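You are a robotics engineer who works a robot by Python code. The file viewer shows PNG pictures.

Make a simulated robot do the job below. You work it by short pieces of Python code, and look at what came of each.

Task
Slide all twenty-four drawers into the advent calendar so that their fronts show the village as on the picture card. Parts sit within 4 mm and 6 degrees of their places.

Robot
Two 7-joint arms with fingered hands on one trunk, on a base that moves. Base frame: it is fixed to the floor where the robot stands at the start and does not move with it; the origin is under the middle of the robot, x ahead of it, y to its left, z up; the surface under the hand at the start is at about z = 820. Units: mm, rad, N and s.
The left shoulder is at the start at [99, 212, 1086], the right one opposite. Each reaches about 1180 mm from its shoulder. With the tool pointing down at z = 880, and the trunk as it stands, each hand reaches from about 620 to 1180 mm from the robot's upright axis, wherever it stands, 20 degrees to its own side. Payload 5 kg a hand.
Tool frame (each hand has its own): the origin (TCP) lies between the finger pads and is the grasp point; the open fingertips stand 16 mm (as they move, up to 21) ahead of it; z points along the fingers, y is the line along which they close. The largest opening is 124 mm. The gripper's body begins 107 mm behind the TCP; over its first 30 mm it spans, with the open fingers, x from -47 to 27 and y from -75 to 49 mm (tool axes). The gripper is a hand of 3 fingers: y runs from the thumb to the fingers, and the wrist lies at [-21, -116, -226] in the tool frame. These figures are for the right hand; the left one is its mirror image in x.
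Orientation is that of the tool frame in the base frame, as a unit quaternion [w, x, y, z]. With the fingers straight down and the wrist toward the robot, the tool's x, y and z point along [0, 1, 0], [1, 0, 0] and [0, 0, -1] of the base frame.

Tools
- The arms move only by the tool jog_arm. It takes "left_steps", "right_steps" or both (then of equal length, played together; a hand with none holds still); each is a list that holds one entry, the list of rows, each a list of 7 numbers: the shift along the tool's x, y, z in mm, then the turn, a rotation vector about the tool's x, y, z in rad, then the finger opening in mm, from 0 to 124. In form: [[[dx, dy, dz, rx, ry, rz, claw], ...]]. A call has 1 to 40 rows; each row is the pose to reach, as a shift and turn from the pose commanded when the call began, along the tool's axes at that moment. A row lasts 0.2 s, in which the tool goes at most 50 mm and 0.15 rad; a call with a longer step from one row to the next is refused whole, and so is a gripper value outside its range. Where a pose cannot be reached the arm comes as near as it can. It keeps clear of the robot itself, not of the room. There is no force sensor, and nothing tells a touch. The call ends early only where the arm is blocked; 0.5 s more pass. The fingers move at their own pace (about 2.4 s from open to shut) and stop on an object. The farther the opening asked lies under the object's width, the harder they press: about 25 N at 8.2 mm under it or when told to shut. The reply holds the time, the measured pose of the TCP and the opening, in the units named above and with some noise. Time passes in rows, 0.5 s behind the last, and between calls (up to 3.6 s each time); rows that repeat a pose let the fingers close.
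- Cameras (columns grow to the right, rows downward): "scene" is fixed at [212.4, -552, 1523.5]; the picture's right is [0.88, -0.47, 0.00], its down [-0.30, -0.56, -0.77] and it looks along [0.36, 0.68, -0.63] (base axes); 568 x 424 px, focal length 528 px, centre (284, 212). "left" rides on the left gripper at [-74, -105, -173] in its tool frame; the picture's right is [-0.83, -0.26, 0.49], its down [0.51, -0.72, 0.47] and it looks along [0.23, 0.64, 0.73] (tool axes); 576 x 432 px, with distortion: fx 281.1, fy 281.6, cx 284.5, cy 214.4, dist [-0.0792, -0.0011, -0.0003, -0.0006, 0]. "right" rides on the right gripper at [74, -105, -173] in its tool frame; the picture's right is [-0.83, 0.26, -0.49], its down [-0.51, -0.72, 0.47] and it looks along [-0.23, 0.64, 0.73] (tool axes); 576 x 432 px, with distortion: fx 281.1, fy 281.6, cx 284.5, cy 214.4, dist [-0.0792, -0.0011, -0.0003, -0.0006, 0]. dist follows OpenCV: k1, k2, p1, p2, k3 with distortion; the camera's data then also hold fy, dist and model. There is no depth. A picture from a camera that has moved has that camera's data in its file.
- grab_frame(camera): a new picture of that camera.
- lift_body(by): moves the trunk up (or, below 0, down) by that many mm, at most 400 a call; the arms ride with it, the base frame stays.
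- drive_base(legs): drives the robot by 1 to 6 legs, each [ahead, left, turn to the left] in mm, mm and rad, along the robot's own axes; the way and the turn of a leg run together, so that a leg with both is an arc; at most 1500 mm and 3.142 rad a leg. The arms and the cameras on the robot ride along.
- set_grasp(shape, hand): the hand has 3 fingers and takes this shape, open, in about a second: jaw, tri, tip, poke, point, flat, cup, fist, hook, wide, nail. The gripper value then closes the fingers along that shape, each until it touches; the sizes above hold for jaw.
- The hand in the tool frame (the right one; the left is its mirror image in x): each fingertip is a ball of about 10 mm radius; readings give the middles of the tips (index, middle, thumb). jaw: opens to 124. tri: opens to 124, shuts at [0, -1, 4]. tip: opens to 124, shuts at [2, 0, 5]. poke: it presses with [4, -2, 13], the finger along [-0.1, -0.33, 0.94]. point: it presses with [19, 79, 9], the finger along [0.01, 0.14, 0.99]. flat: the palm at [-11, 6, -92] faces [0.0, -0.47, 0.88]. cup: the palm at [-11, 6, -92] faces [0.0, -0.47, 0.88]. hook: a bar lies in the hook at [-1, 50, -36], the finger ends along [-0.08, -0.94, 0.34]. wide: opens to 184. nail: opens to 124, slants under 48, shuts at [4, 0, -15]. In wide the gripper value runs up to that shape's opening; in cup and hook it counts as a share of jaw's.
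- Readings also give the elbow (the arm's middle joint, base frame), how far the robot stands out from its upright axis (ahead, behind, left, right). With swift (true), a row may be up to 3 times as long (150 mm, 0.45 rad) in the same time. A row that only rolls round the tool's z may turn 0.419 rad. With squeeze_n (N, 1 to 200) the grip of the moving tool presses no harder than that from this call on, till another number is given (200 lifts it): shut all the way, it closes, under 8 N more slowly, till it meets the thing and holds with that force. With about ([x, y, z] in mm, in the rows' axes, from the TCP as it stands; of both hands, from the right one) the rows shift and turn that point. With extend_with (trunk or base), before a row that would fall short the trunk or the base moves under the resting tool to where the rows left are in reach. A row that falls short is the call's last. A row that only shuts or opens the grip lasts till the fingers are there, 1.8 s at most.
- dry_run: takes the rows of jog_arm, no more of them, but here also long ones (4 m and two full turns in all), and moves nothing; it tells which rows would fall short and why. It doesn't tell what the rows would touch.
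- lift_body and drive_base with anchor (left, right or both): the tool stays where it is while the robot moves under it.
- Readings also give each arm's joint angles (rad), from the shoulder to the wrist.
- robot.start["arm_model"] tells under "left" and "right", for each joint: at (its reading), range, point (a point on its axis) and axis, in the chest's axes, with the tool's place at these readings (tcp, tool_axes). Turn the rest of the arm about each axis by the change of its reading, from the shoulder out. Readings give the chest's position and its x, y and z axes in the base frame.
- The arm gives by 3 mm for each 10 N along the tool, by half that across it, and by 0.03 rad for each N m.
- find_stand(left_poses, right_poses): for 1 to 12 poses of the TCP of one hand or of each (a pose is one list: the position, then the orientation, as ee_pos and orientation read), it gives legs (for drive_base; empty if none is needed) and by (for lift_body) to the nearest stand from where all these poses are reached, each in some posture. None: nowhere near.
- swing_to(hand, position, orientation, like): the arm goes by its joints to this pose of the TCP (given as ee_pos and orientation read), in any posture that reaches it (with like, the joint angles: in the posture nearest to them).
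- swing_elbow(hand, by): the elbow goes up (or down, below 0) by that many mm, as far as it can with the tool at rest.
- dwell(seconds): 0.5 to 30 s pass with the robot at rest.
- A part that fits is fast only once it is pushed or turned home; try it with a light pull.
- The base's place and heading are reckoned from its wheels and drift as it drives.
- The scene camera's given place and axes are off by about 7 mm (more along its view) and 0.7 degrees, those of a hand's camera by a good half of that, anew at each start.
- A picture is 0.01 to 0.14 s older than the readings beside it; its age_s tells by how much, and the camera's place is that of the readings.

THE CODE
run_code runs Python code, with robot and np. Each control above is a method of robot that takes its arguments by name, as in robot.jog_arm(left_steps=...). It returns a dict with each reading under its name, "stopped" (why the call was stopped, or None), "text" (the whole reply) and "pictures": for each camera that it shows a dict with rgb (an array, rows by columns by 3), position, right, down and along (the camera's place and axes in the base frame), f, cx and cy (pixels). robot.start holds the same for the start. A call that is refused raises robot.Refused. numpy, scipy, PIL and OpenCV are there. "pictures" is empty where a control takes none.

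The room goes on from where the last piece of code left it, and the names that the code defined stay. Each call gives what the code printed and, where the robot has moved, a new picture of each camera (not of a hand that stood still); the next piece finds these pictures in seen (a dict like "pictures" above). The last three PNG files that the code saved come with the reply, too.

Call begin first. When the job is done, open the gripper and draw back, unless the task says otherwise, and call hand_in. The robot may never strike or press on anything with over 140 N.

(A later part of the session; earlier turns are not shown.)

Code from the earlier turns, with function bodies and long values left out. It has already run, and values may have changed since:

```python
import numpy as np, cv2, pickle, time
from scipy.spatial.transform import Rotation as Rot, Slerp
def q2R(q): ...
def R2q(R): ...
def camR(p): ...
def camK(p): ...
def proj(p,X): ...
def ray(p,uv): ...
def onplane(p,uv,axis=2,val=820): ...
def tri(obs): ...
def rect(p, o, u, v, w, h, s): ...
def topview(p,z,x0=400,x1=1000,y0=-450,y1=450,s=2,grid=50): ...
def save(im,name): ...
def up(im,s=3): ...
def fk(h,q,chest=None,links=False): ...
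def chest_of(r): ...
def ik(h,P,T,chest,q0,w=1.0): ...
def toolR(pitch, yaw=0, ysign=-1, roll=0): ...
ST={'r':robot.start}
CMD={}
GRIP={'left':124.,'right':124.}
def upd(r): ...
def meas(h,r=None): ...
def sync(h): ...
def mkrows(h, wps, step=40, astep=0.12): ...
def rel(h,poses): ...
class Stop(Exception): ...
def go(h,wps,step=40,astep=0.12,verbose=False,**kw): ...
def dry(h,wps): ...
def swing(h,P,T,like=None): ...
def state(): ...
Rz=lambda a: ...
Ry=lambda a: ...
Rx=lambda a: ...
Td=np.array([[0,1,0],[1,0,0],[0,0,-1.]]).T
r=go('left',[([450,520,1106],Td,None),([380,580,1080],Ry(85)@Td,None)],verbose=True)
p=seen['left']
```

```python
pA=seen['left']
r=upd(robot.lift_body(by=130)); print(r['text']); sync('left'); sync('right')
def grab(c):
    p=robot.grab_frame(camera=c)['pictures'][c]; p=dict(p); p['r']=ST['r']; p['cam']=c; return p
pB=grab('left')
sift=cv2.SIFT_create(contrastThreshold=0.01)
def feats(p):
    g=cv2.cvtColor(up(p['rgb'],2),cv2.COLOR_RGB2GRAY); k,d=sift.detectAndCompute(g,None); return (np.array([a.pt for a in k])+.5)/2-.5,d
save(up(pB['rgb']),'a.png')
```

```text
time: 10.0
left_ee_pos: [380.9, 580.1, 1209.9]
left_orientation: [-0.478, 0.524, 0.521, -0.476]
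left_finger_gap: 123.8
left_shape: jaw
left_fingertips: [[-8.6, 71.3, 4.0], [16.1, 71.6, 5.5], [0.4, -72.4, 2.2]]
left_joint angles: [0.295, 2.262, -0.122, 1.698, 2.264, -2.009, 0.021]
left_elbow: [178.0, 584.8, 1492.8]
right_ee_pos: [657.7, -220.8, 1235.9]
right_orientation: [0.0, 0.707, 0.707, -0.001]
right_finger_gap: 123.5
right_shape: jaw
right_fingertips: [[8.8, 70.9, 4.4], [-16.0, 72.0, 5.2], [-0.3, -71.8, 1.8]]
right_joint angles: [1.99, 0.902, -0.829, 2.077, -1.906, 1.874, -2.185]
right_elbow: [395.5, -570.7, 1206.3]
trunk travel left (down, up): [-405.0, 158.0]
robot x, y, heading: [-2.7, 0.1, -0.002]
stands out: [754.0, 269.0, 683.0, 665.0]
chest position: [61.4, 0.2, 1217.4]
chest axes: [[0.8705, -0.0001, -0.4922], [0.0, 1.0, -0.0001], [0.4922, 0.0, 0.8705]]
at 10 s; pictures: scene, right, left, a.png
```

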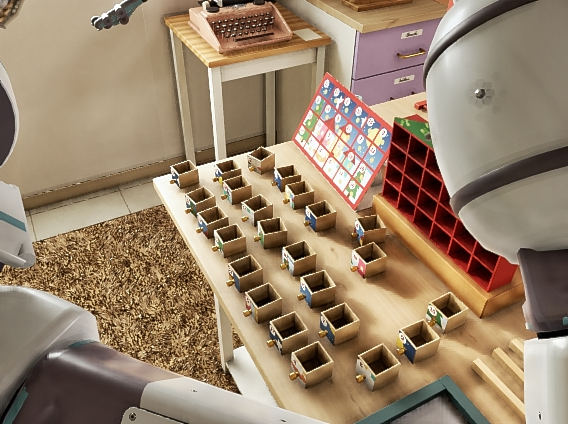

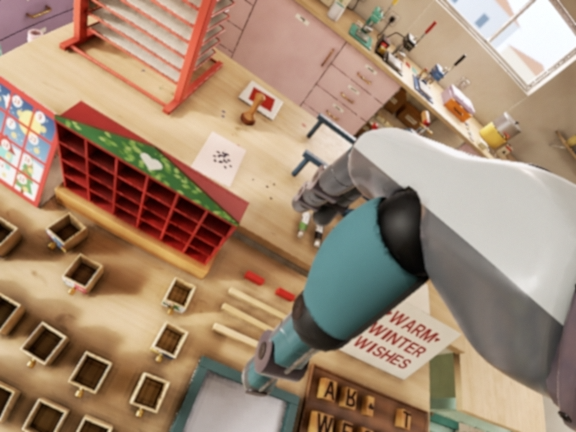

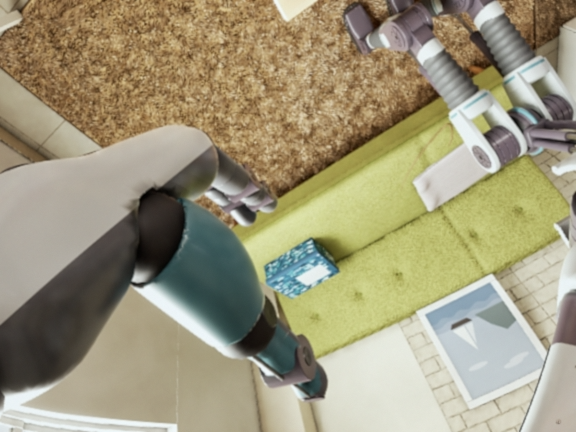

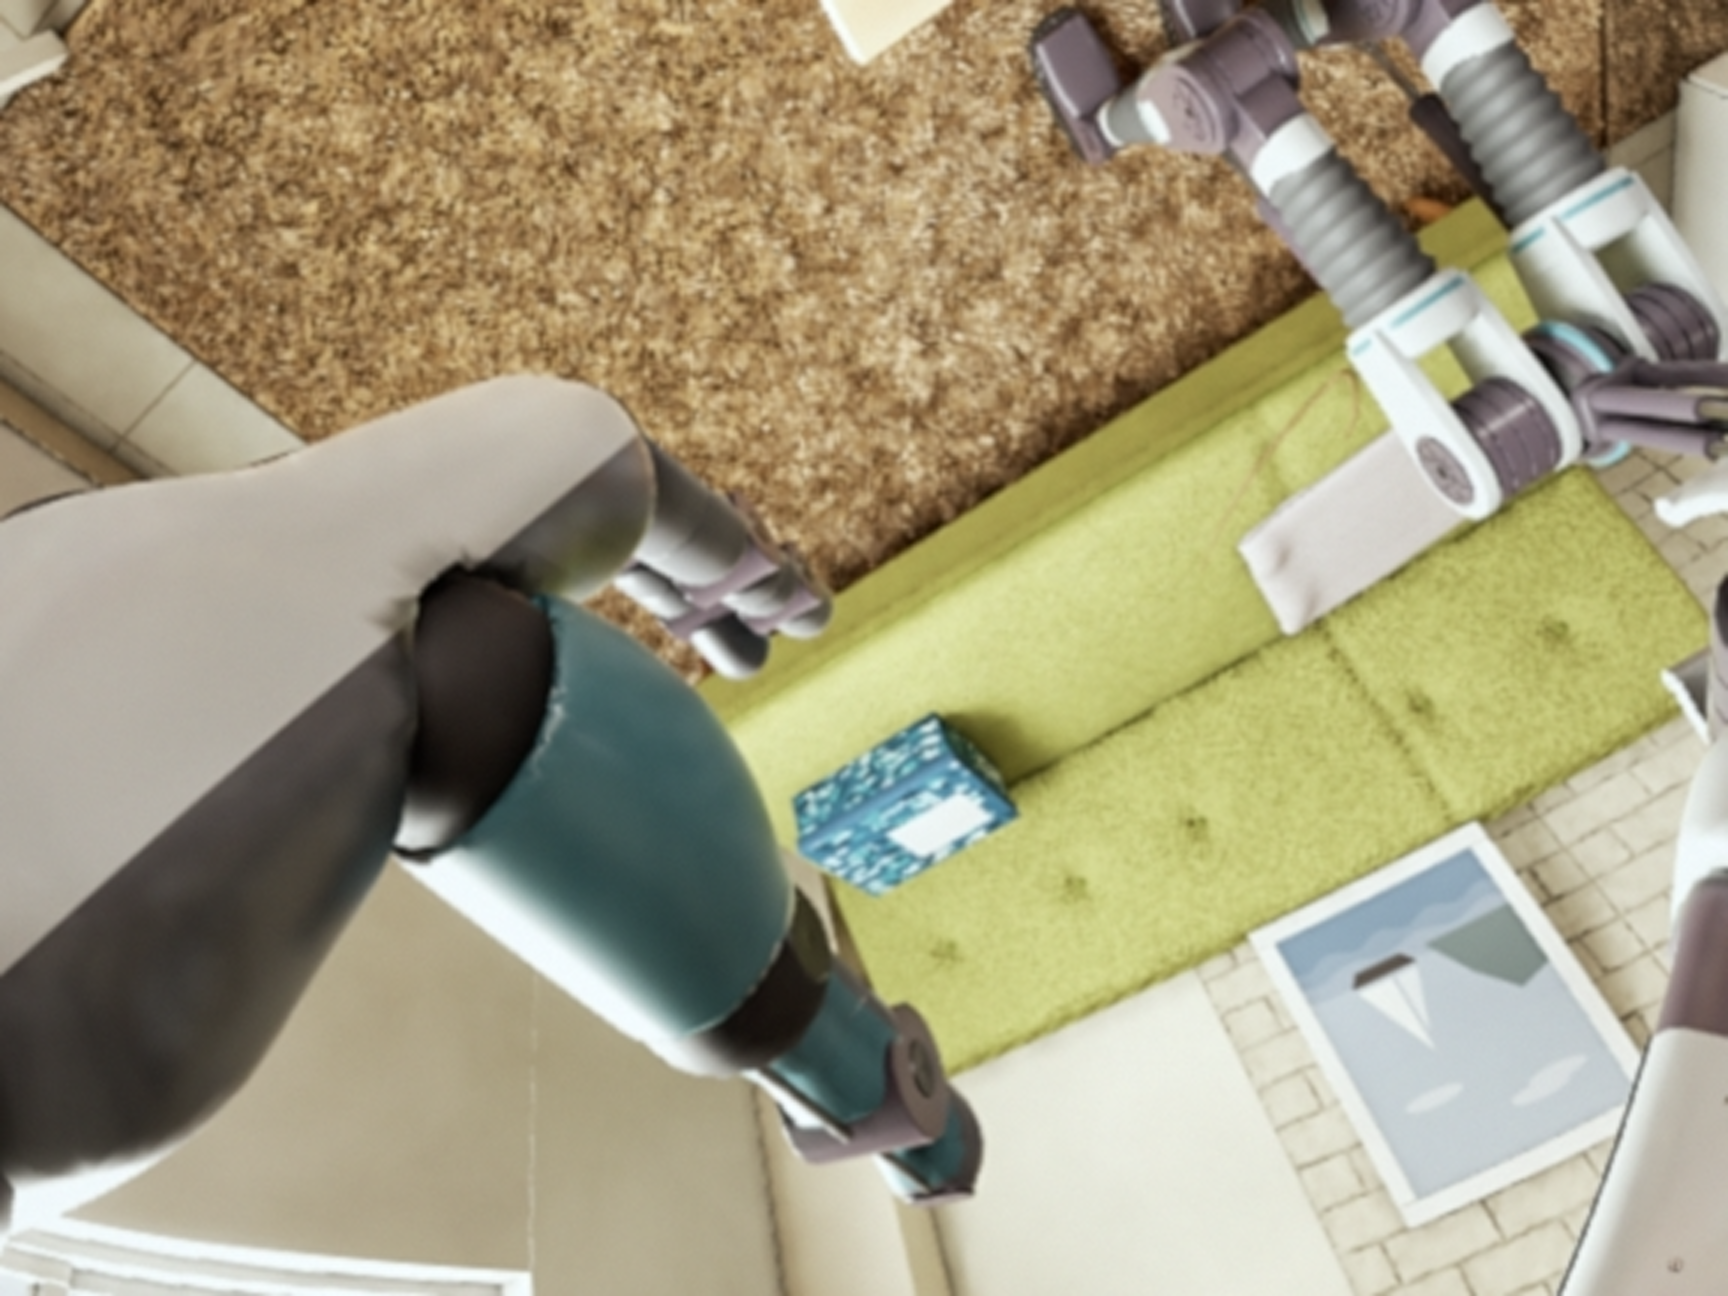

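```python
for a,b in (((1528,225),(1478,198)),((1290,440),(1252,405)),((1272,595),(1239,546)),((948,768),(935,714))):
    print(tri([(pA,np.array(a)/3),(pB,np.array(b)/3)]))
ch=chest_of(ST['r'])
tests=[(445,405,850),(445,225,850),(445,60,850),(445,-163,850),(640,375,850),(620,-203,850),(780,75,905),(780,-175,905),(780,75,1040),(780,-175,1040)]
for back in (0,100,150):
  for h,ys,q0 in (('left',-1,[1.76,.57,-.91,1.5,1.2,-.9,-1.16]),):
    print('back',back,h,ys)
    for P in tests:
        best=ik(h,np.array(P)+[back,0,0],toolR(45,0,ys),ch,np.array(q0))
        print('  ',P,best[0],round(best[1],1),round(best[2],2),fk(h,best[0],ch,True)[2][3].round()-[back,0,0])
```

```text
(array([-451.64, -417.75,  161.34]), [0.43, 0.41])
(array([-521.82,   64.1 ,  224.2 ]), [0.23, 0.21])
(array([-620.79,  216.26,  393.64]), [0.73, 0.69])
(array([-611.33,  802.97,  384.34]), [0.37, 0.35])
back 0 left -1
   (445, 405, 850) [ 0.88  1.95 -1.18  2.35  0.56  0.25 -0.47] 0.0 0.16 [  39.  668. 1350.]
   (445, 225, 850) [ 1.9   1.61 -2.06  2.51  0.5  -0.22 -0.43] 32.2 0.0 [  88.  691. 1189.]
   (445, 60, 850) [ 0.81  0.97 -0.89  2.51  0.47 -0.83 -0.54] 60.4 0.0 [185. 592. 934.]
   (445, -163, 850) [ 1.06  0.35 -1.3   2.44  0.04 -1.41 -0.29] 0.0 0.08 [328. 345. 820.]
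   (640, 375, 850) [ 0.57  1.46 -0.4   2.07  1.85 -0.42 -1.68] 0.0 0.45 [ 115.  686. 1142.]
   (620, -203, 850) [ 1.4   0.35 -1.32  2.08  0.32 -1.13 -0.23] 0.0 0.44 [441. 342. 921.]
   (780, 75, 905) [ 1.4   0.8  -0.99  1.96  0.98 -0.83 -0.81] 0.0 0.55 [367. 534. 999.]
   (780, -175, 905) [ 1.57  0.36 -1.23  1.79  0.64 -0.95 -0.45] 0.0 0.72 [486. 349. 993.]
   (780, 75, 1040) [ 1.66  0.83 -1.03  2.    1.14 -0.95 -0.73] 0.0 0.51 [ 402.  544. 1083.]
   (780, -175, 1040) [ 1.81  0.37 -1.23  1.83  0.83 -1.04 -0.38] 0.0 0.69 [ 524.  353. 1096.]
back 100 left -1
   (445, 405, 850) [ 1.76  1.73 -1.74  2.2   2.21 -0.31 -2.08] 0.0 0.31 [ -62.  690. 1215.]
   (445, 225, 850) [ 0.83  1.42 -0.79  2.42  0.8  -0.44 -0.65] 0.0 0.09 [  33.  681. 1122.]
   (445, 60, 850) [ 1.05  0.96 -1.    2.47  0.48 -0.91 -0.43] 0.0 0.04 [148. 587. 961.]
   (445, -163, 850) [ 1.29  0.42 -1.31  2.28  0.23 -1.23 -0.21] 0.0 0.24 [302. 376. 893.]
   (640, 375, 850) [ 0.96  1.22 -0.6   1.84  1.73 -0.66 -1.65] 0.0 0.67 [  85.  654. 1054.]
   (620, -203, 850) [ 1.46  0.33 -1.26  1.86  0.46 -0.98 -0.36] 0.0 0.65 [361. 334. 945.]
   (780, 75, 905) [ 1.48  0.67 -0.97  1.68  1.12 -0.82 -1.03] 0.0 0.84 [314. 485. 999.]
   (780, -175, 905) [ 1.64  0.29 -1.2   1.5   0.81 -0.82 -0.65] 0.0 0.69 [ 406.  315. 1016.]
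   (780, 75, 1040) [ 1.69  0.69 -0.99  1.71  1.23 -0.95 -0.95] 0.0 0.8 [ 344.  494. 1075.]
   (780, -175, 1040) [ 1.82  0.29 -1.19  1.54  0.95 -0.94 -0.62] 0.0 0.69 [ 434.  318. 1100.]
back 150 left -1
   (445, 405, 850) [ 1.5   1.63 -1.45  2.11  2.22 -0.32 -2.04] 0.0 0.4 [ -65.  692. 1208.]
   (445, 225, 850) [ 0.92  1.32 -0.79  2.32  0.97 -0.51 -0.82] 0.0 0.19 [   9.  669. 1085.]
   (445, 60, 850) [ 1.13  0.93 -1.01  2.37  0.57 -0.87 -0.49] 0.0 0.15 [123. 578. 966.]
   (445, -163, 850) [ 1.34  0.43 -1.29  2.18  0.31 -1.15 -0.24] 0.0 0.33 [266. 380. 911.]
   (640, 375, 850) [ 1.06  1.1  -0.62  1.71  1.7  -0.75 -1.68] 0.0 0.8 [  75.  630. 1023.]
   (620, -203, 850) [ 1.49  0.31 -1.25  1.74  0.54 -0.91 -0.43] 0.0 0.71 [323. 323. 957.]
   (780, 75, 905) [ 1.52  0.59 -0.96  1.51  1.19 -0.82 -1.16] 0.0 0.99 [ 288.  455. 1002.]
   (780, -175, 905) [ 1.68  0.24 -1.21  1.33  0.91 -0.76 -0.78] 0.0 0.64 [ 368.  291. 1032.]
   (780, 75, 1040) [ 1.7   0.61 -0.97  1.55  1.27 -0.95 -1.07] 0.0 0.96 [ 315.  463. 1075.]
   (780, -175, 1040) [ 1.85  0.25 -1.2   1.38  1.03 -0.88 -0.74] 0.0 0.65 [ 391.  296. 1112.]
at 10 s; pictures: none, as the robot has not moved
```

```python
r=go('left',[([480,480,1200],Td,None)],verbose=True)
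r=upd(robot.drive_base(legs=[[-140,0,0]])); print(r['text']); sync('left'); sync('right')
W=toolR(45,0,-1)
print(dry('left',[([560,250,1050],W,None)])['text'])
```

```text
left at [ 479.   481.1 1199.7] err [-1.   1.1 -0.3] [ 0.24  0.24 -0.  ] gap 123.8
time: 15.0
left_ee_pos: [340.8, 480.2, 1198.5]
left_orientation: [-0.003, 0.707, 0.707, -0.001]
left_finger_gap: 123.8
left_shape: jaw
left_fingertips: [[-8.6, 71.3, 4.0], [16.1, 71.6, 5.5], [0.4, -72.4, 2.2]]
left_joint angles: [1.223, 2.157, -0.466, 2.251, 1.862, -0.942, 0.421]
left_elbow: [-201.6, 616.0, 1420.9]
right_ee_pos: [518.7, -221.1, 1238.4]
right_orientation: [0.0, 0.707, 0.707, 0.0]
right_finger_gap: 123.5
right_shape: jaw
right_fingertips: [[8.8, 70.9, 4.4], [-16.0, 72.0, 5.2], [-0.3, -71.8, 1.8]]
right_joint angles: [1.986, 0.902, -0.831, 2.079, -1.908, 1.873, -2.183]
right_elbow: [260.2, -568.6, 1202.4]
trunk travel left (down, up): [-405.0, 158.0]
robot x, y, heading: [-139.5, 0.0, -0.0]
stands out: [753.0, 269.0, 711.0, 665.0]
chest position: [-78.3, 0.3, 1219.2]
chest axes: [[0.8716, -0.0003, -0.4903], [0.0003, 1.0, 0.0], [0.4903, -0.0001, 0.8716]]
every row is in reach
left fingertips at the last pose, as now bent (base frame): [[556.0, 179.0, 1042.0], [575.0, 178.0, 1059.0], [561.0, 322.0, 1050.0]]
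at 15 s; pictures: scene, right, left
```

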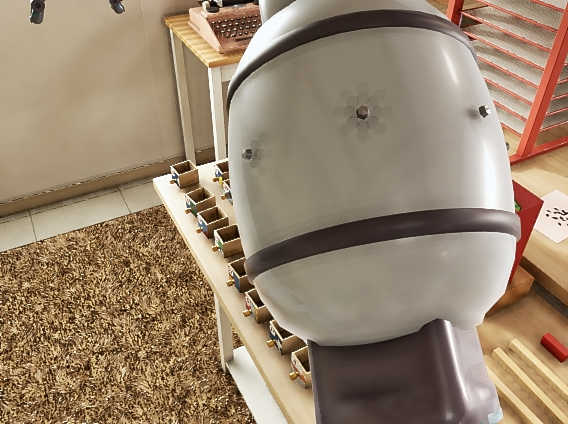

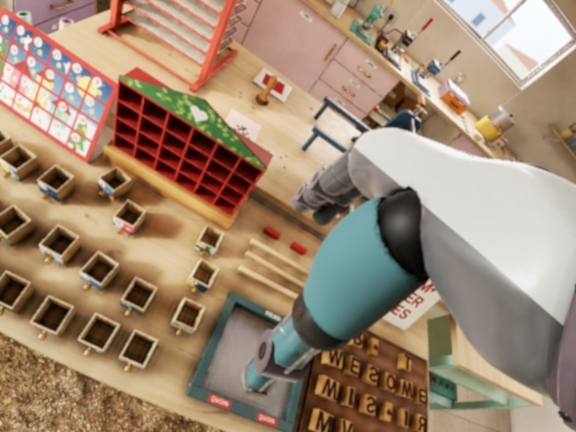

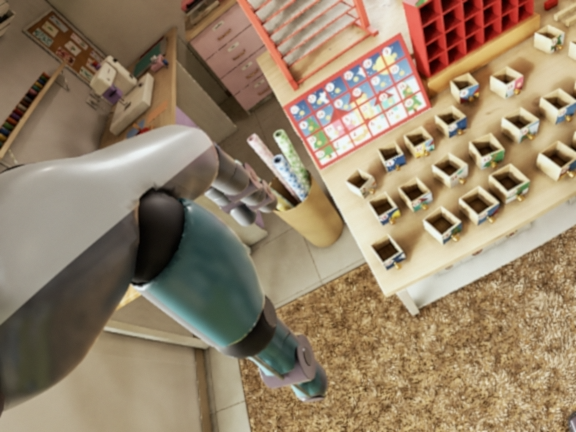

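```python
r=go('left',[([520,300,1050],W,None)],verbose=True); print(r['left_joint angles'],r['left_elbow'])
r=upd(robot.set_grasp(shape='tip',hand='left')); print(r['left_fingertips'],r['left_finger_gap'])
for g in (80,60,50,43,30):
    r=go('left',[(None,None,g)]); print(g,r['left_fingertips'],r['left_finger_gap'])
r=go('left',[(None,None,50)]); print(r['left_fingertips'],r['left_finger_gap'])
```

```text
left at [ 520.   300.6 1050.2] err [0.  0.6 0.2] [-0.36 -0.03 -0.03] gap 123.8
[1.093, 1.368, -0.452, 2.199, 1.625, -0.81, -1.159] [28.1, 675.4, 1134.0]
[[-0.9, 71.4, 2.6], [13.6, -4.6, -54.6], [0.4, -72.4, 2.2]] 116.4
80 [[0.2, 48.4, 4.9], [12.3, -4.0, -56.8], [0.0, -51.0, 2.9]] 78.4
60 [[0.2, 38.7, 5.0], [12.3, -4.0, -56.8], [0.5, -40.9, 3.6]] 59.6
50 [[0.2, 32.7, 4.9], [12.3, -4.0, -56.8], [0.5, -33.1, 4.0]] 46.3
43 [[-0.6, 30.6, 5.4], [12.3, -4.0, -56.8], [0.3, -32.1, 3.4]] 42.2
30 [[-2.6, 23.5, 5.0], [12.3, -4.0, -56.8], [-0.2, -24.9, 2.7]] 28.8
[[-0.2, 34.4, 4.7], [12.3, -4.0, -56.8], [0.4, -36.0, 4.4]] 46.5
at 27 s; pictures: scene, left
```

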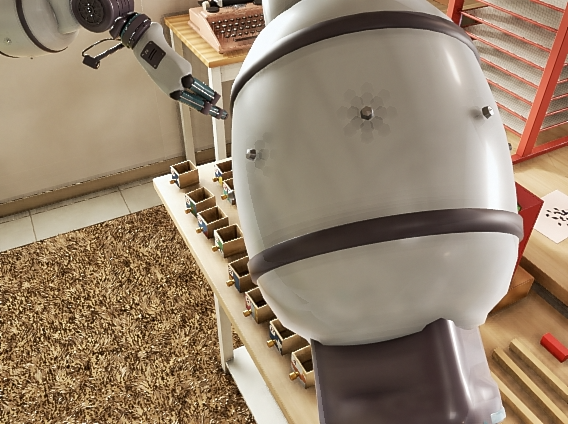

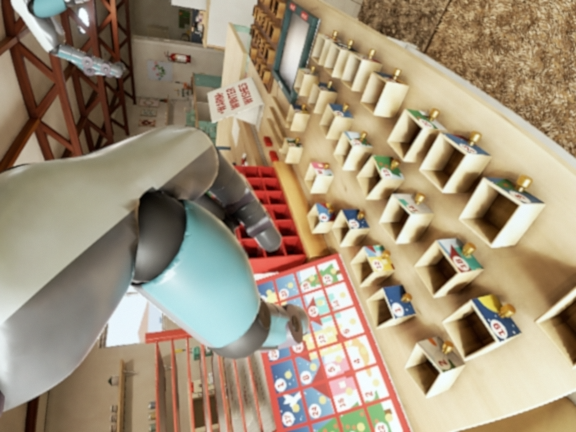

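```python
WR=toolR(45,0,1)
print(dry('right',[([500,-380,1100],WR,None)])['text'])
r=go('right',[([500,-380,1100],WR,None)],verbose=True); print(r['right_joint angles'],r['right_elbow'])
def upright(p,s=2,f=None,size=(800,800),look=None):
    # re-render as level pinhole view
    a=np.array(p['along']) if look is None else np.array(look,float)-p['position']; a=a/np.linalg.norm(a)
    rt=np.cross(a,[0,0,1.]) if abs(a[2])<0.9 else np.cross(np.cross(a,[0,-1,0.]),a); rt/=np.linalg.norm(rt); dn=np.cross(a,rt)
    f=f or p['f']*s
    u,v=np.meshgrid(np.arange(size[0])-size[0]/2,np.arange(size[1])-size[1]/2)
    X=p['position']+100*(a+u[...,None]/f*rt+v[...,None]/f*dn)
    uv=proj(p,X).astype(np.float32)
    q={'position':p['position'],'right':rt,'down':dn,'along':a,'f':f,'cx':size[0]/2,'cy':size[1]/2}
    q['rgb']=cv2.remap(p['rgb'],uv[...,0],uv[...,1],cv2.INTER_CUBIC); return q
VL=[]
def shot(h,P,T,L):
    r=go(h,[(P,T,None)]); upd(robot.dwell(seconds=0.5)); p=grab(h); L.append(p)
    Pm,Tm=meas(h); print(len(L)-1,Pm,(Pm-P),np.degrees(Rot.from_matrix(Tm@T.T).as_rotvec()),ST['r'][h+'_elbow'],ST['r']['chest position'])
    return p
for P,T in (([520,400,1050],toolR(55,30,-1)),([640,400,1020],toolR(60,40,-1)),([640,330,1000],toolR(60,25,-1)),([520,350,970],toolR(60,25,-1)),([500,200,980],toolR(60,20,-1))):
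    shot('left',np.array(P),T,VL)
save(np.hstack([upright(VL[1],2.5,size=(1000,1000))['rgb'],upright(VL[2],2.5,size=(1000,1000))['rgb']]),'a.png')
save(np.hstack([upright(VL[3],2.5,size=(1000,1000))['rgb'],upright(VL[4],2.5,size=(1000,1000))['rgb']]),'b.png')
```

```text
right hand would fall short: row 1, 2 (row 1: joint 7 at its end (1 is at the shoulder); short by 4.0 mm and 0.035 rad; another posture of the arm reaches the last pose; with extend_with the robot looks for a place from which the rows are in reach)
right fingertips at the last pose, as now bent (base frame): [[496.0, -310.0, 1090.0], [514.0, -309.0, 1107.0], [501.0, -453.0, 1098.0]]
right at [ 509.  -297.9 1169.7] err [ 9.  82.1 69.7] [ 18.44  18.51 -44.84] gap 123.6
[2.072, 1.335, -1.169, 2.236, -1.808, 1.136, -3.007] [81.9, -667.7, 1227.9]
0 [ 521.7  399.1 1051.3] [ 1.7 -0.9  1.3] [-0.12  0.05 -0.38] [2.1, 686.1, 1175.2] [-80.1, 0.6, 1223.3]
1 [ 640.9  399.4 1020.2] [ 0.9 -0.6  0.2] [ 0.02  0.31 -0.26] [131.4, 625.6, 1069.7] [-79.6, -1.4, 1222.3]
2 [640.7 330.7 999.4] [ 0.7  0.7 -0.6] [-0.07  0.32 -0.01] [154.5, 609.1, 1052.0] [-79.6, -1.4, 1222.3]
3 [520.8 349.4 970.8] [ 0.8 -0.6  0.8] [0.09 0.1  0.03] [33.1, 671.6, 1112.9] [-78.4, -0.0, 1220.5]
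4 [500.7 200.1 980.6] [0.7 0.1 0.6] [0.09 0.11 0.07] [131.7, 614.5, 1030.7] [-78.4, 0.3, 1222.0]
at 39 s; pictures: scene, right, left, a.png, b.png
```

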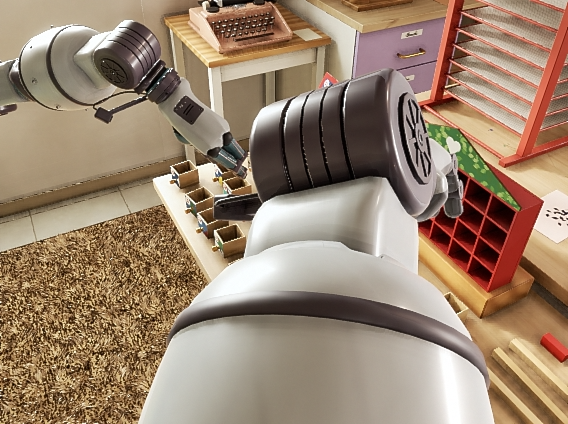

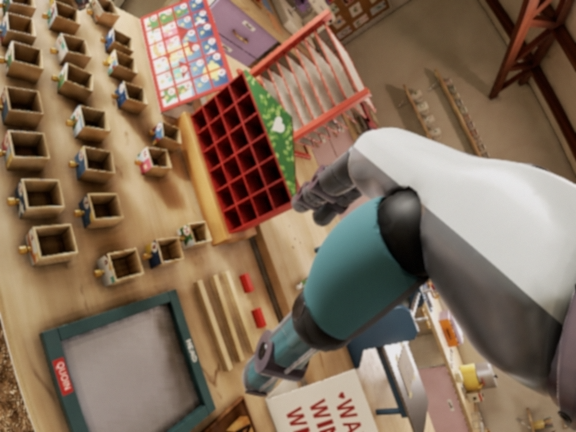

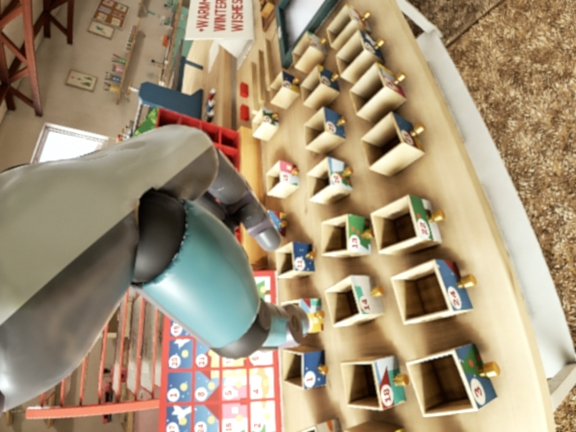

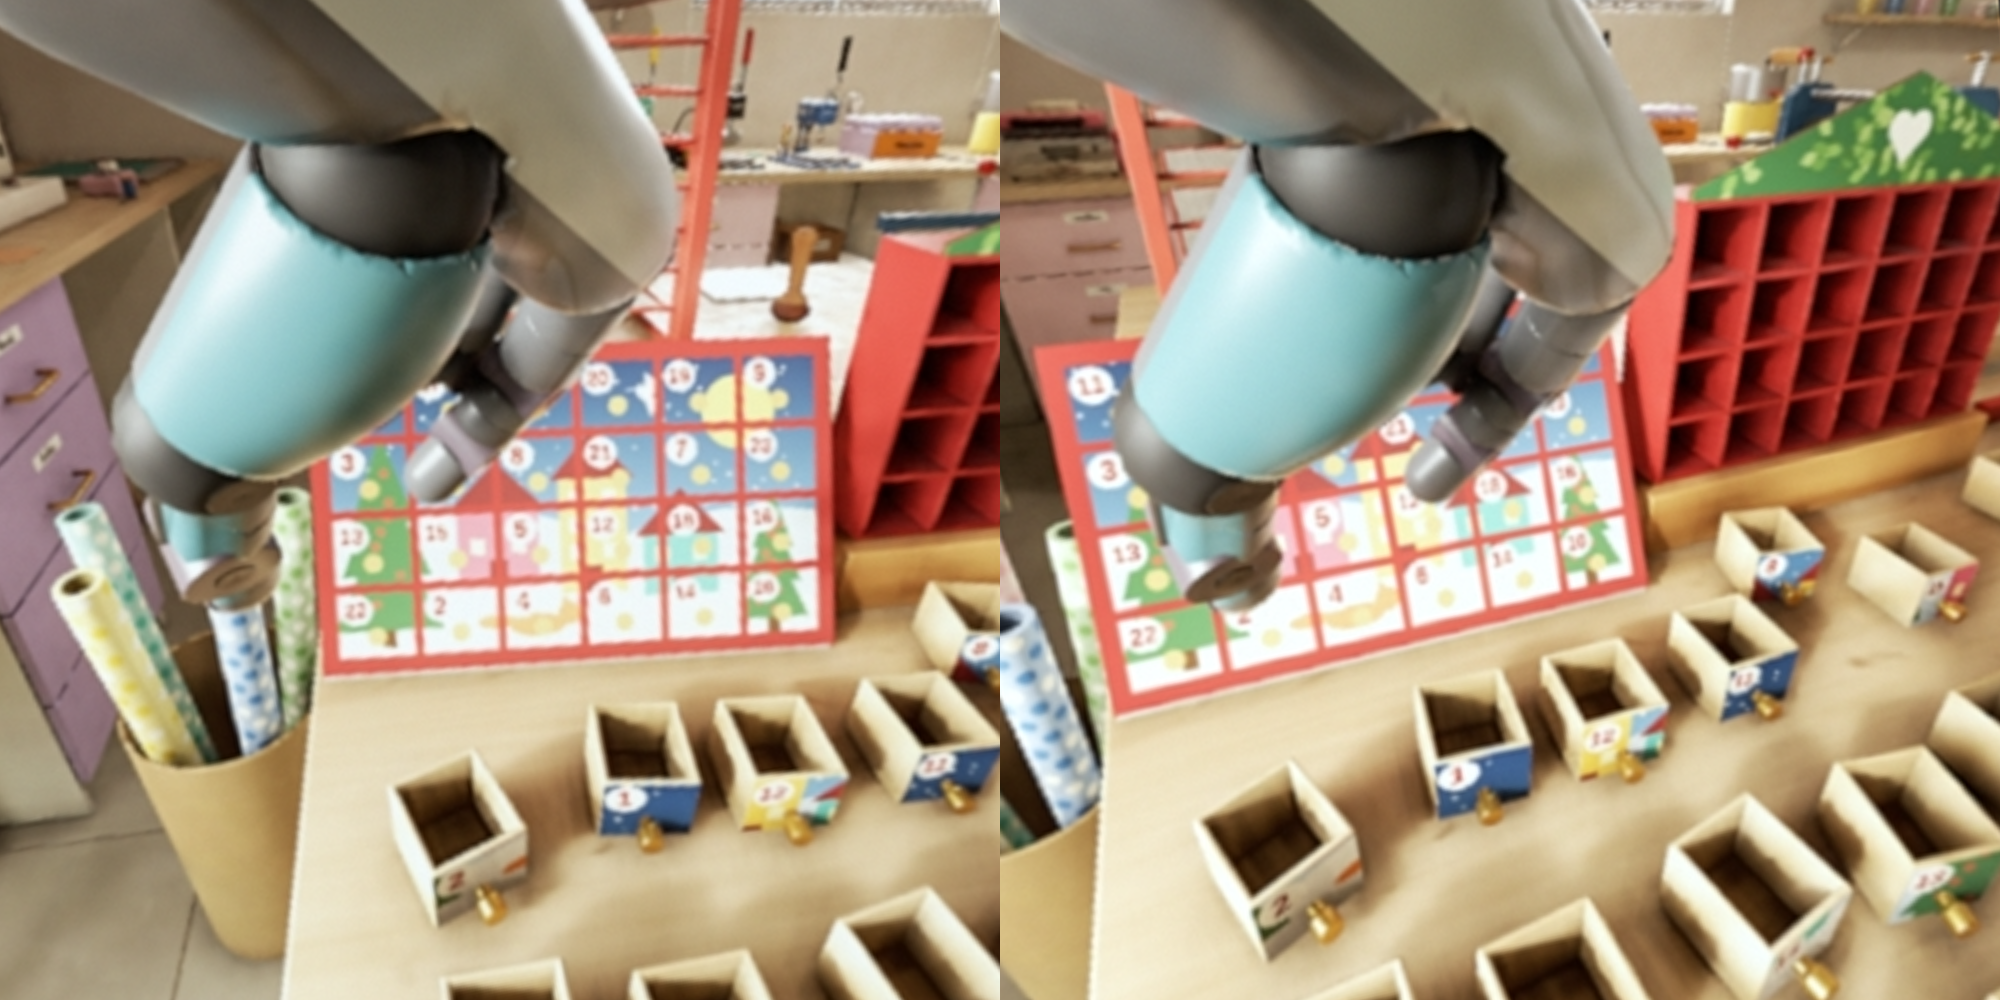

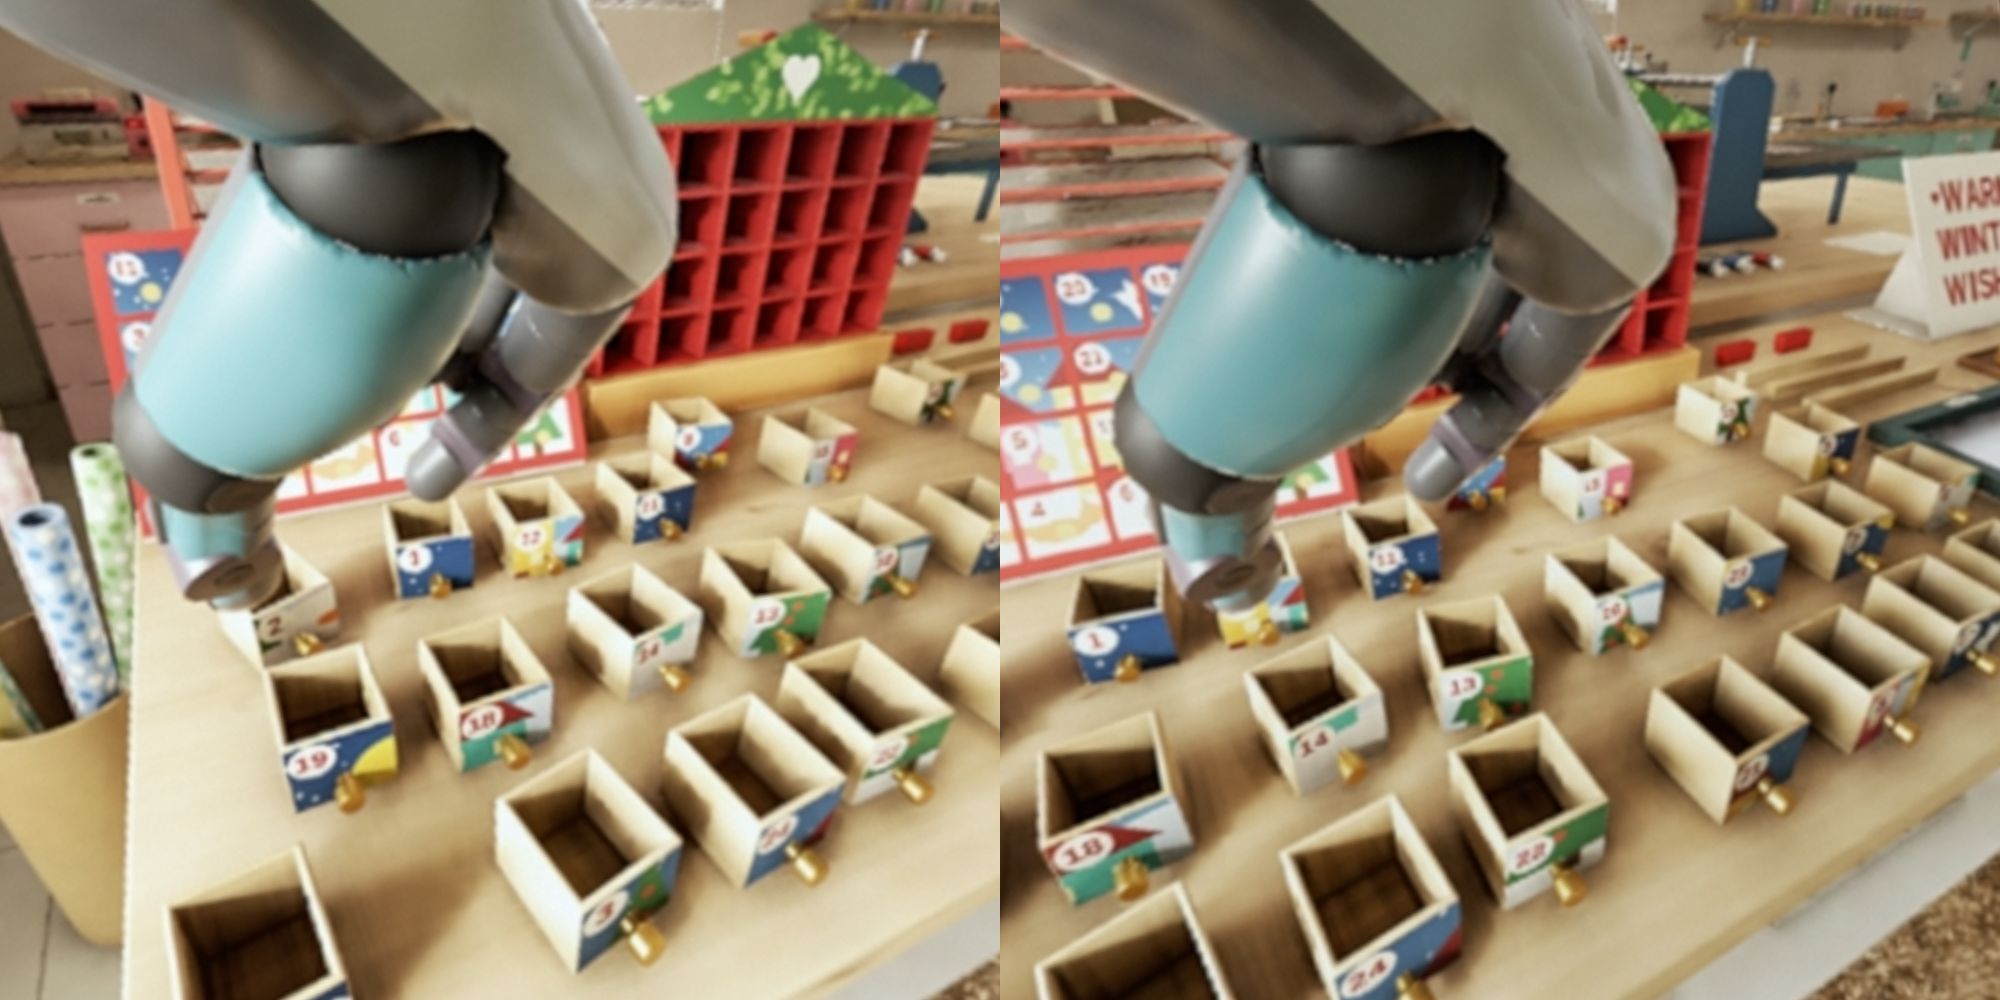

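```python
def go(h,wps,step=40,astep=0.12,verbose=False,tol=6,**kw):
    poses=mkrows(h,wps,step,astep)
    while poses:
        part,poses=poses[:40],poses[40:]
        r=upd(robot.jog_arm(**{h+'_steps':[rel(h,part)]},**kw))
        CMD[h]=(part[-1][0],part[-1][1]); GRIP[h]=part[-1][2]
        P,T=meas(h); e=P-CMD[h][0]; ea=Rot.from_matrix(T@CMD[h][1].T).as_rotvec()
        if verbose: print(h,'at',P,'err',e,np.degrees(ea),'gap',r[h+'_finger_gap'])
        if r['stopped'] or np.linalg.norm(e)>tol or np.linalg.norm(ea)>0.04:
            print('STOPPED',r['stopped'],'err',e,np.degrees(ea)); print(r['text']); sync(h); raise Stop(r['stopped'])
    return r
sync('right')
r=swing('right',[450,-380,1170],WR,like=[1.093,1.368,-0.452,2.199,1.625,-0.81,-1.159]); print(r['text'])
```

```text
time: 46.1
left_ee_pos: [500.6, 200.1, 980.9]
left_orientation: [-0.045, 0.951, 0.167, 0.255]
left_finger_gap: 46.4
left_shape: tip
left_fingertips: [[-0.2, 34.4, 4.7], [12.3, -4.0, -56.8], [0.4, -36.0, 4.4]]
left_joint angles: [1.225, 1.04, -0.618, 2.309, 1.07, -1.203, -0.368]
left_elbow: [130.1, 612.3, 1029.0]
right_ee_pos: [449.7, -379.6, 1170.4]
right_orientation: [0.382, 0.001, 0.924, 0.0]
right_finger_gap: 123.6
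right_shape: jaw
right_fingertips: [[8.8, 70.9, 4.4], [-16.0, 72.0, 5.2], [-0.3, -71.8, 1.8]]
right_joint angles: [1.201, 1.794, -0.464, 2.197, 2.222, -0.742, -1.485]
right_elbow: [-94.5, -682.9, 1297.0]
trunk travel left (down, up): [-405.0, 158.0]
robot x, y, heading: [-139.5, 0.0, -0.0]
stands out: [670.0, 270.0, 707.0, 769.0]
chest position: [-78.0, 0.1, 1216.7]
chest axes: [[0.87, -0.0003, -0.493], [0.0004, 1.0, 0.0], [0.493, -0.0002, 0.87]]
at 46 s; pictures: scene, right
```

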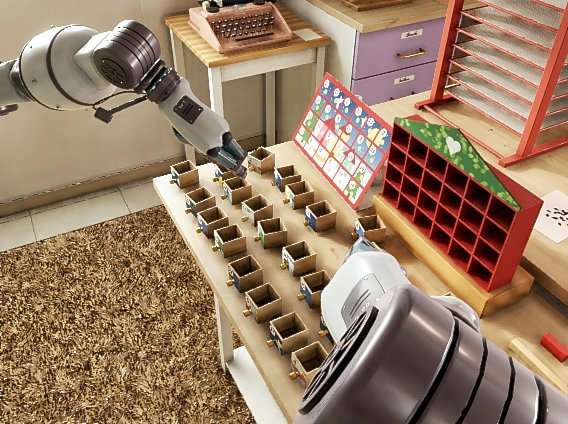

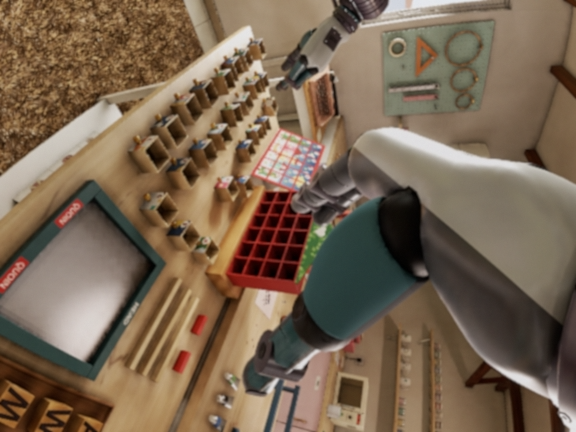

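```python
r=upd(robot.set_grasp(shape='fist',hand='right')); print(r['right_finger_gap']); 
poses=[([600,250,1060],toolR(45,0,-1)),([680,330,1080],toolR(45,35,-1)),([720,380,1080],toolR(70,45,-1)),([650,300,1050],toolR(85,60,-1)),([600,200,1030],toolR(90,30,-1)),
([650,130,1040],toolR(70,10,-1)),([680,80,1060],toolR(50,25,-1)),([700,50,1000],toolR(45,0,-1)),([700,-30,1050],toolR(45,0,-1)),([690,0,1080],toolR(55,40,-1)),([640,-50,1000],toolR(70,30,-1)),
([600,-100,980],toolR(80,20,-1)),([520,-100,960],toolR(60,35,-1)),([500,0,960],toolR(60,30,-1)),([520,80,950],toolR(55,25,-1,15)),([560,50,1000],toolR(80,0,-1,-15)),([600,100,1100],toolR(35,10,-1,-20)),([520,250,1000],toolR(85,10,-1))]
for P,T in poses:
    t=dry('left',[(np.array(P),T,None)])['text']
    if not t.startswith('every'): print(P,t); continue
    shot('left',np.array(P),T,VL)
pickle.dump(VL,open('VL.pk','wb'))
def sheet(ims,n=4):
    ims=list(ims)
    while len(ims)%n: ims.append(np.zeros_like(ims[0]))
    return np.vstack([np.hstack(ims[i:i+n]) for i in range(0,len(ims),n)])
save(sheet([np.rot90(p['rgb'],-1) for p in VL[5:]],6),'a.png')
```

```text
0.0
5 [ 599.4  250.2 1060.6] [-0.6  0.2  0.6] [ 0.15  0.08 -0.06] [138.2, 621.0, 1058.2] [-78.3, -0.6, 1219.5]
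6 [ 679.8  329.  1082.2] [-0.2 -1.   2.2] [ 0.1   0.13 -0.03] [189.7, 590.3, 1052.8] [-78.1, -0.9, 1220.1]
7 [ 720.8  380.  1081.1] [0.8 0.  1.1] [-0.11 -0.11 -0.13] [240.8, 554.4, 1076.4] [-78.2, -1.1, 1219.9]
8 [ 650.   299.9 1051.7] [ 0.  -0.1  1.7] [-0.22 -0.02 -0.1 ] [226.5, 557.1, 1046.8] [-78.4, -1.3, 1220.1]
9 [ 599.2  200.9 1031.1] [-0.8  0.9  1.1] [-0.22 -0.06  0.02] [246.7, 525.6, 1024.3] [-78.4, -1.3, 1220.1]
10 [ 650.4  129.9 1039.3] [ 0.4 -0.1 -0.7] [-0.13  0.21 -0.11] [290.7, 475.3, 1021.6] [-78.3, -1.3, 1220.1]
11 [ 680.7   80.8 1060.6] [0.7 0.8 0.6] [-0.2  -0.03 -0.13] [306.6, 447.7, 1019.9] [-78.4, -1.3, 1220.1]
12 [ 701.4   50.6 1002.2] [1.4 0.6 2.2] [ 0.11 -0.03  0.04] [283.1, 464.7, 995.2] [-78.3, -1.2, 1220.1]
13 [ 699.9  -29.6 1051.5] [-0.1  0.4  1.5] [ 0.21 -0.03  0.09] [333.9, 407.1, 1017.9] [-79.2, -0.4, 1219.3]
14 [ 689.7    0.8 1080.6] [-0.3  0.8  0.6] [-0.1   0.02 -0.03] [365.1, 350.7, 1037.4] [-79.2, -0.2, 1219.3]
15 [ 640.2  -50.1 1000.5] [ 0.2 -0.1  0.5] [-0.13 -0.07  0.22] [339.9, 340.5, 979.8] [-79.1, -0.2, 1219.3]
16 [599.7 -98.9 982.1] [-0.3  1.1  2.1] [-0.13 -0.04  0.1 ] [336.6, 315.0, 963.0] [-79.2, -0.2, 1219.3]
17 [518.8 -99.2 961.1] [-1.2  0.8  1.1] [-0.07 -0.05 -0.07] [320.9, 320.2, 941.1] [-79.4, -0.2, 1219.7]
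18 [499.   -0.1 961.4] [-1.  -0.1  1.4] [-0.08 -0.14 -0.04] [277.3, 426.8, 946.6] [-77.9, 0.2, 1218.3]
19 [520.1  79.9 951.5] [ 0.1 -0.1  1.5] [-0.13  0.12 -0.05] [273.1, 474.5, 987.9] [-78.3, 0.8, 1218.9]
20 [ 558.7   49.9 1000.9] [-1.3 -0.1  0.9] [-0.09  0.03 -0.17] [256.4, 474.8, 965.9] [-78.2, 0.7, 1218.9]
21 [ 599.5   99.9 1100.9] [-0.5 -0.1  0.9] [-0.08  0.04  0.09] [191.9, 515.0, 936.5] [-78.3, 0.7, 1218.9]
22 [ 520.5  251.  1000.3] [0.5 1.  0.3] [ 0.01  0.17 -0.12] [175.2, 586.9, 1025.5] [-78.2, 0.8, 1218.9]
at 82 s; pictures: scene, right, left
```

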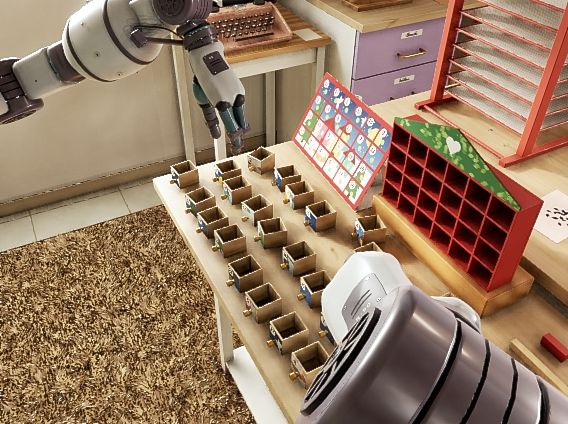

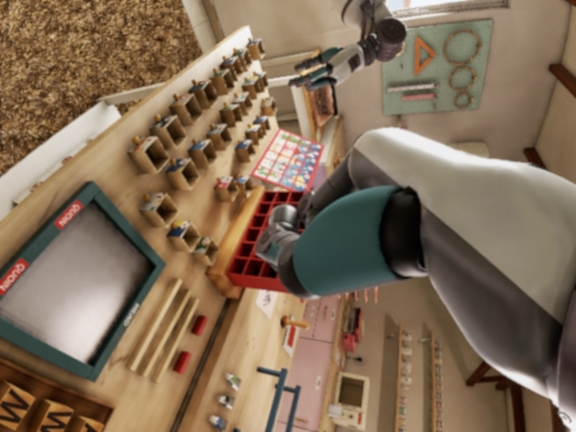

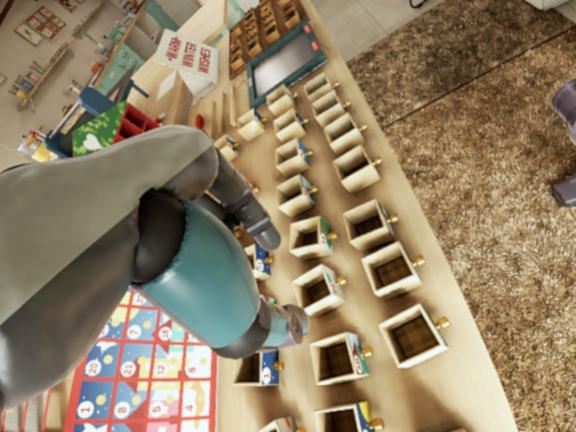

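```python
go('left',[([480,420,1080],toolR(60,10,-1),None)])
VR=[]
poses=[([500,-350,1100],toolR(45,0,1)),([600,-300,1050],toolR(50,-20,1)),([680,-280,1020],toolR(45,0,1)),([700,-150,1050],toolR(50,-30,1)),([680,-50,1080],toolR(55,-40,1)),([640,-100,1000],toolR(70,-20,1)),
([600,-200,1000],toolR(85,-30,1)),([520,-200,960],toolR(60,-35,1)),([500,-80,960],toolR(60,-30,1)),([560,0,1000],toolR(80,-10,1,15)),([660,100,1050],toolR(60,-20,1)),([700,200,1060],toolR(55,-30,1)),([600,-100,1100],toolR(35,-10,1,20)),([650,-200,1080],toolR(90,-70,1))]
for P,T in poses:
    t=dry('right',[(np.array(P),T,None)])['text']
    if not t.startswith('every'): print(P,t); continue
    shot('right',np.array(P),T,VR)
go('right',[([450,-380,1120],WR,None)])
pickle.dump(VR,open('VR.pk','wb'))
save(sheet([np.rot90(p['rgb'],1) for p in VR[:12]],4),'b.png')
```

```text
0 [ 500.  -350.2 1099.7] [ 0.  -0.2 -0.3] [ 0.04  0.08 -0.11] [-23.8, -692.0, 1208.8] [-79.3, -1.0, 1222.8]
1 [ 601.6 -301.1 1049.3] [ 1.6 -1.1 -0.7] [-0.11  0.02  0.11] [126.6, -625.6, 1065.8] [-79.3, -1.0, 1222.8]
2 [ 680.7 -280.4 1019.7] [ 0.7 -0.4 -0.3] [ 0.04 -0.18 -0.11] [171.1, -590.9, 1037.0] [-79.3, -1.0, 1222.8]
3 [ 699.9 -150.8 1051. ] [-0.1 -0.8  1. ] [ 0.13 -0.02 -0.19] [284.5, -489.5, 1024.5] [-78.3, 0.5, 1220.5]
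4 [ 680.7  -50.1 1079.2] [ 0.7 -0.1 -0.8] [-0.14 -0.01 -0.02] [344.8, -394.5, 1035.7] [-78.4, 0.4, 1220.5]
5 [ 639.  -100.3  999.2] [-1.  -0.3 -0.8] [ 0.04 -0.   -0.1 ] [286.8, -465.3, 993.8] [-79.0, -0.5, 1221.2]
6 [ 600.4 -199.4 1000.7] [0.4 0.6 0.7] [-0.23 -0.04  0.31] [234.3, -526.6, 1003.8] [-77.9, -0.5, 1220.2]
7 [ 519.7 -201.3  960.5] [-0.3 -1.3  0.5] [-0.07 -0.04 -0.34] [149.3, -577.6, 983.1] [-78.0, -0.5, 1220.2]
8 [500.6 -79.1 959.8] [ 0.6  0.9 -0.2] [-0.09 -0.21  0.12] [224.0, -492.9, 945.0] [-77.9, -0.2, 1220.2]
9 [ 560.7   -0.6 1000. ] [ 0.7 -0.6  0. ] [ 0.22 -0.08 -0.05] [269.0, -442.6, 944.3] [-77.8, -0.4, 1220.2]
10 [ 659.9   99.7 1050.2] [-0.1 -0.3  0.2] [0.24 0.08 0.04] [370.3, -320.6, 1027.6] [-77.9, -0.1, 1220.2]
11 [ 699.8  201.3 1060. ] [-0.2  1.3  0. ] [-0.01  0.16 -0.29] [395.0, -209.6, 1061.8] [-78.6, 0.2, 1220.7]
12 [ 599.8 -101.2 1099.6] [-0.2 -1.2 -0.4] [0.13 0.16 0.1 ] [190.9, -569.6, 1016.0] [-78.8, 0.1, 1221.4]
13 [ 651.  -199.4 1080. ] [1.  0.6 0. ] [ 0.25 -0.04 -0.05] [283.5, -503.7, 1046.8] [-78.8, 0.0, 1221.4]
at 116 s; pictures: scene, right, left, b.png
```

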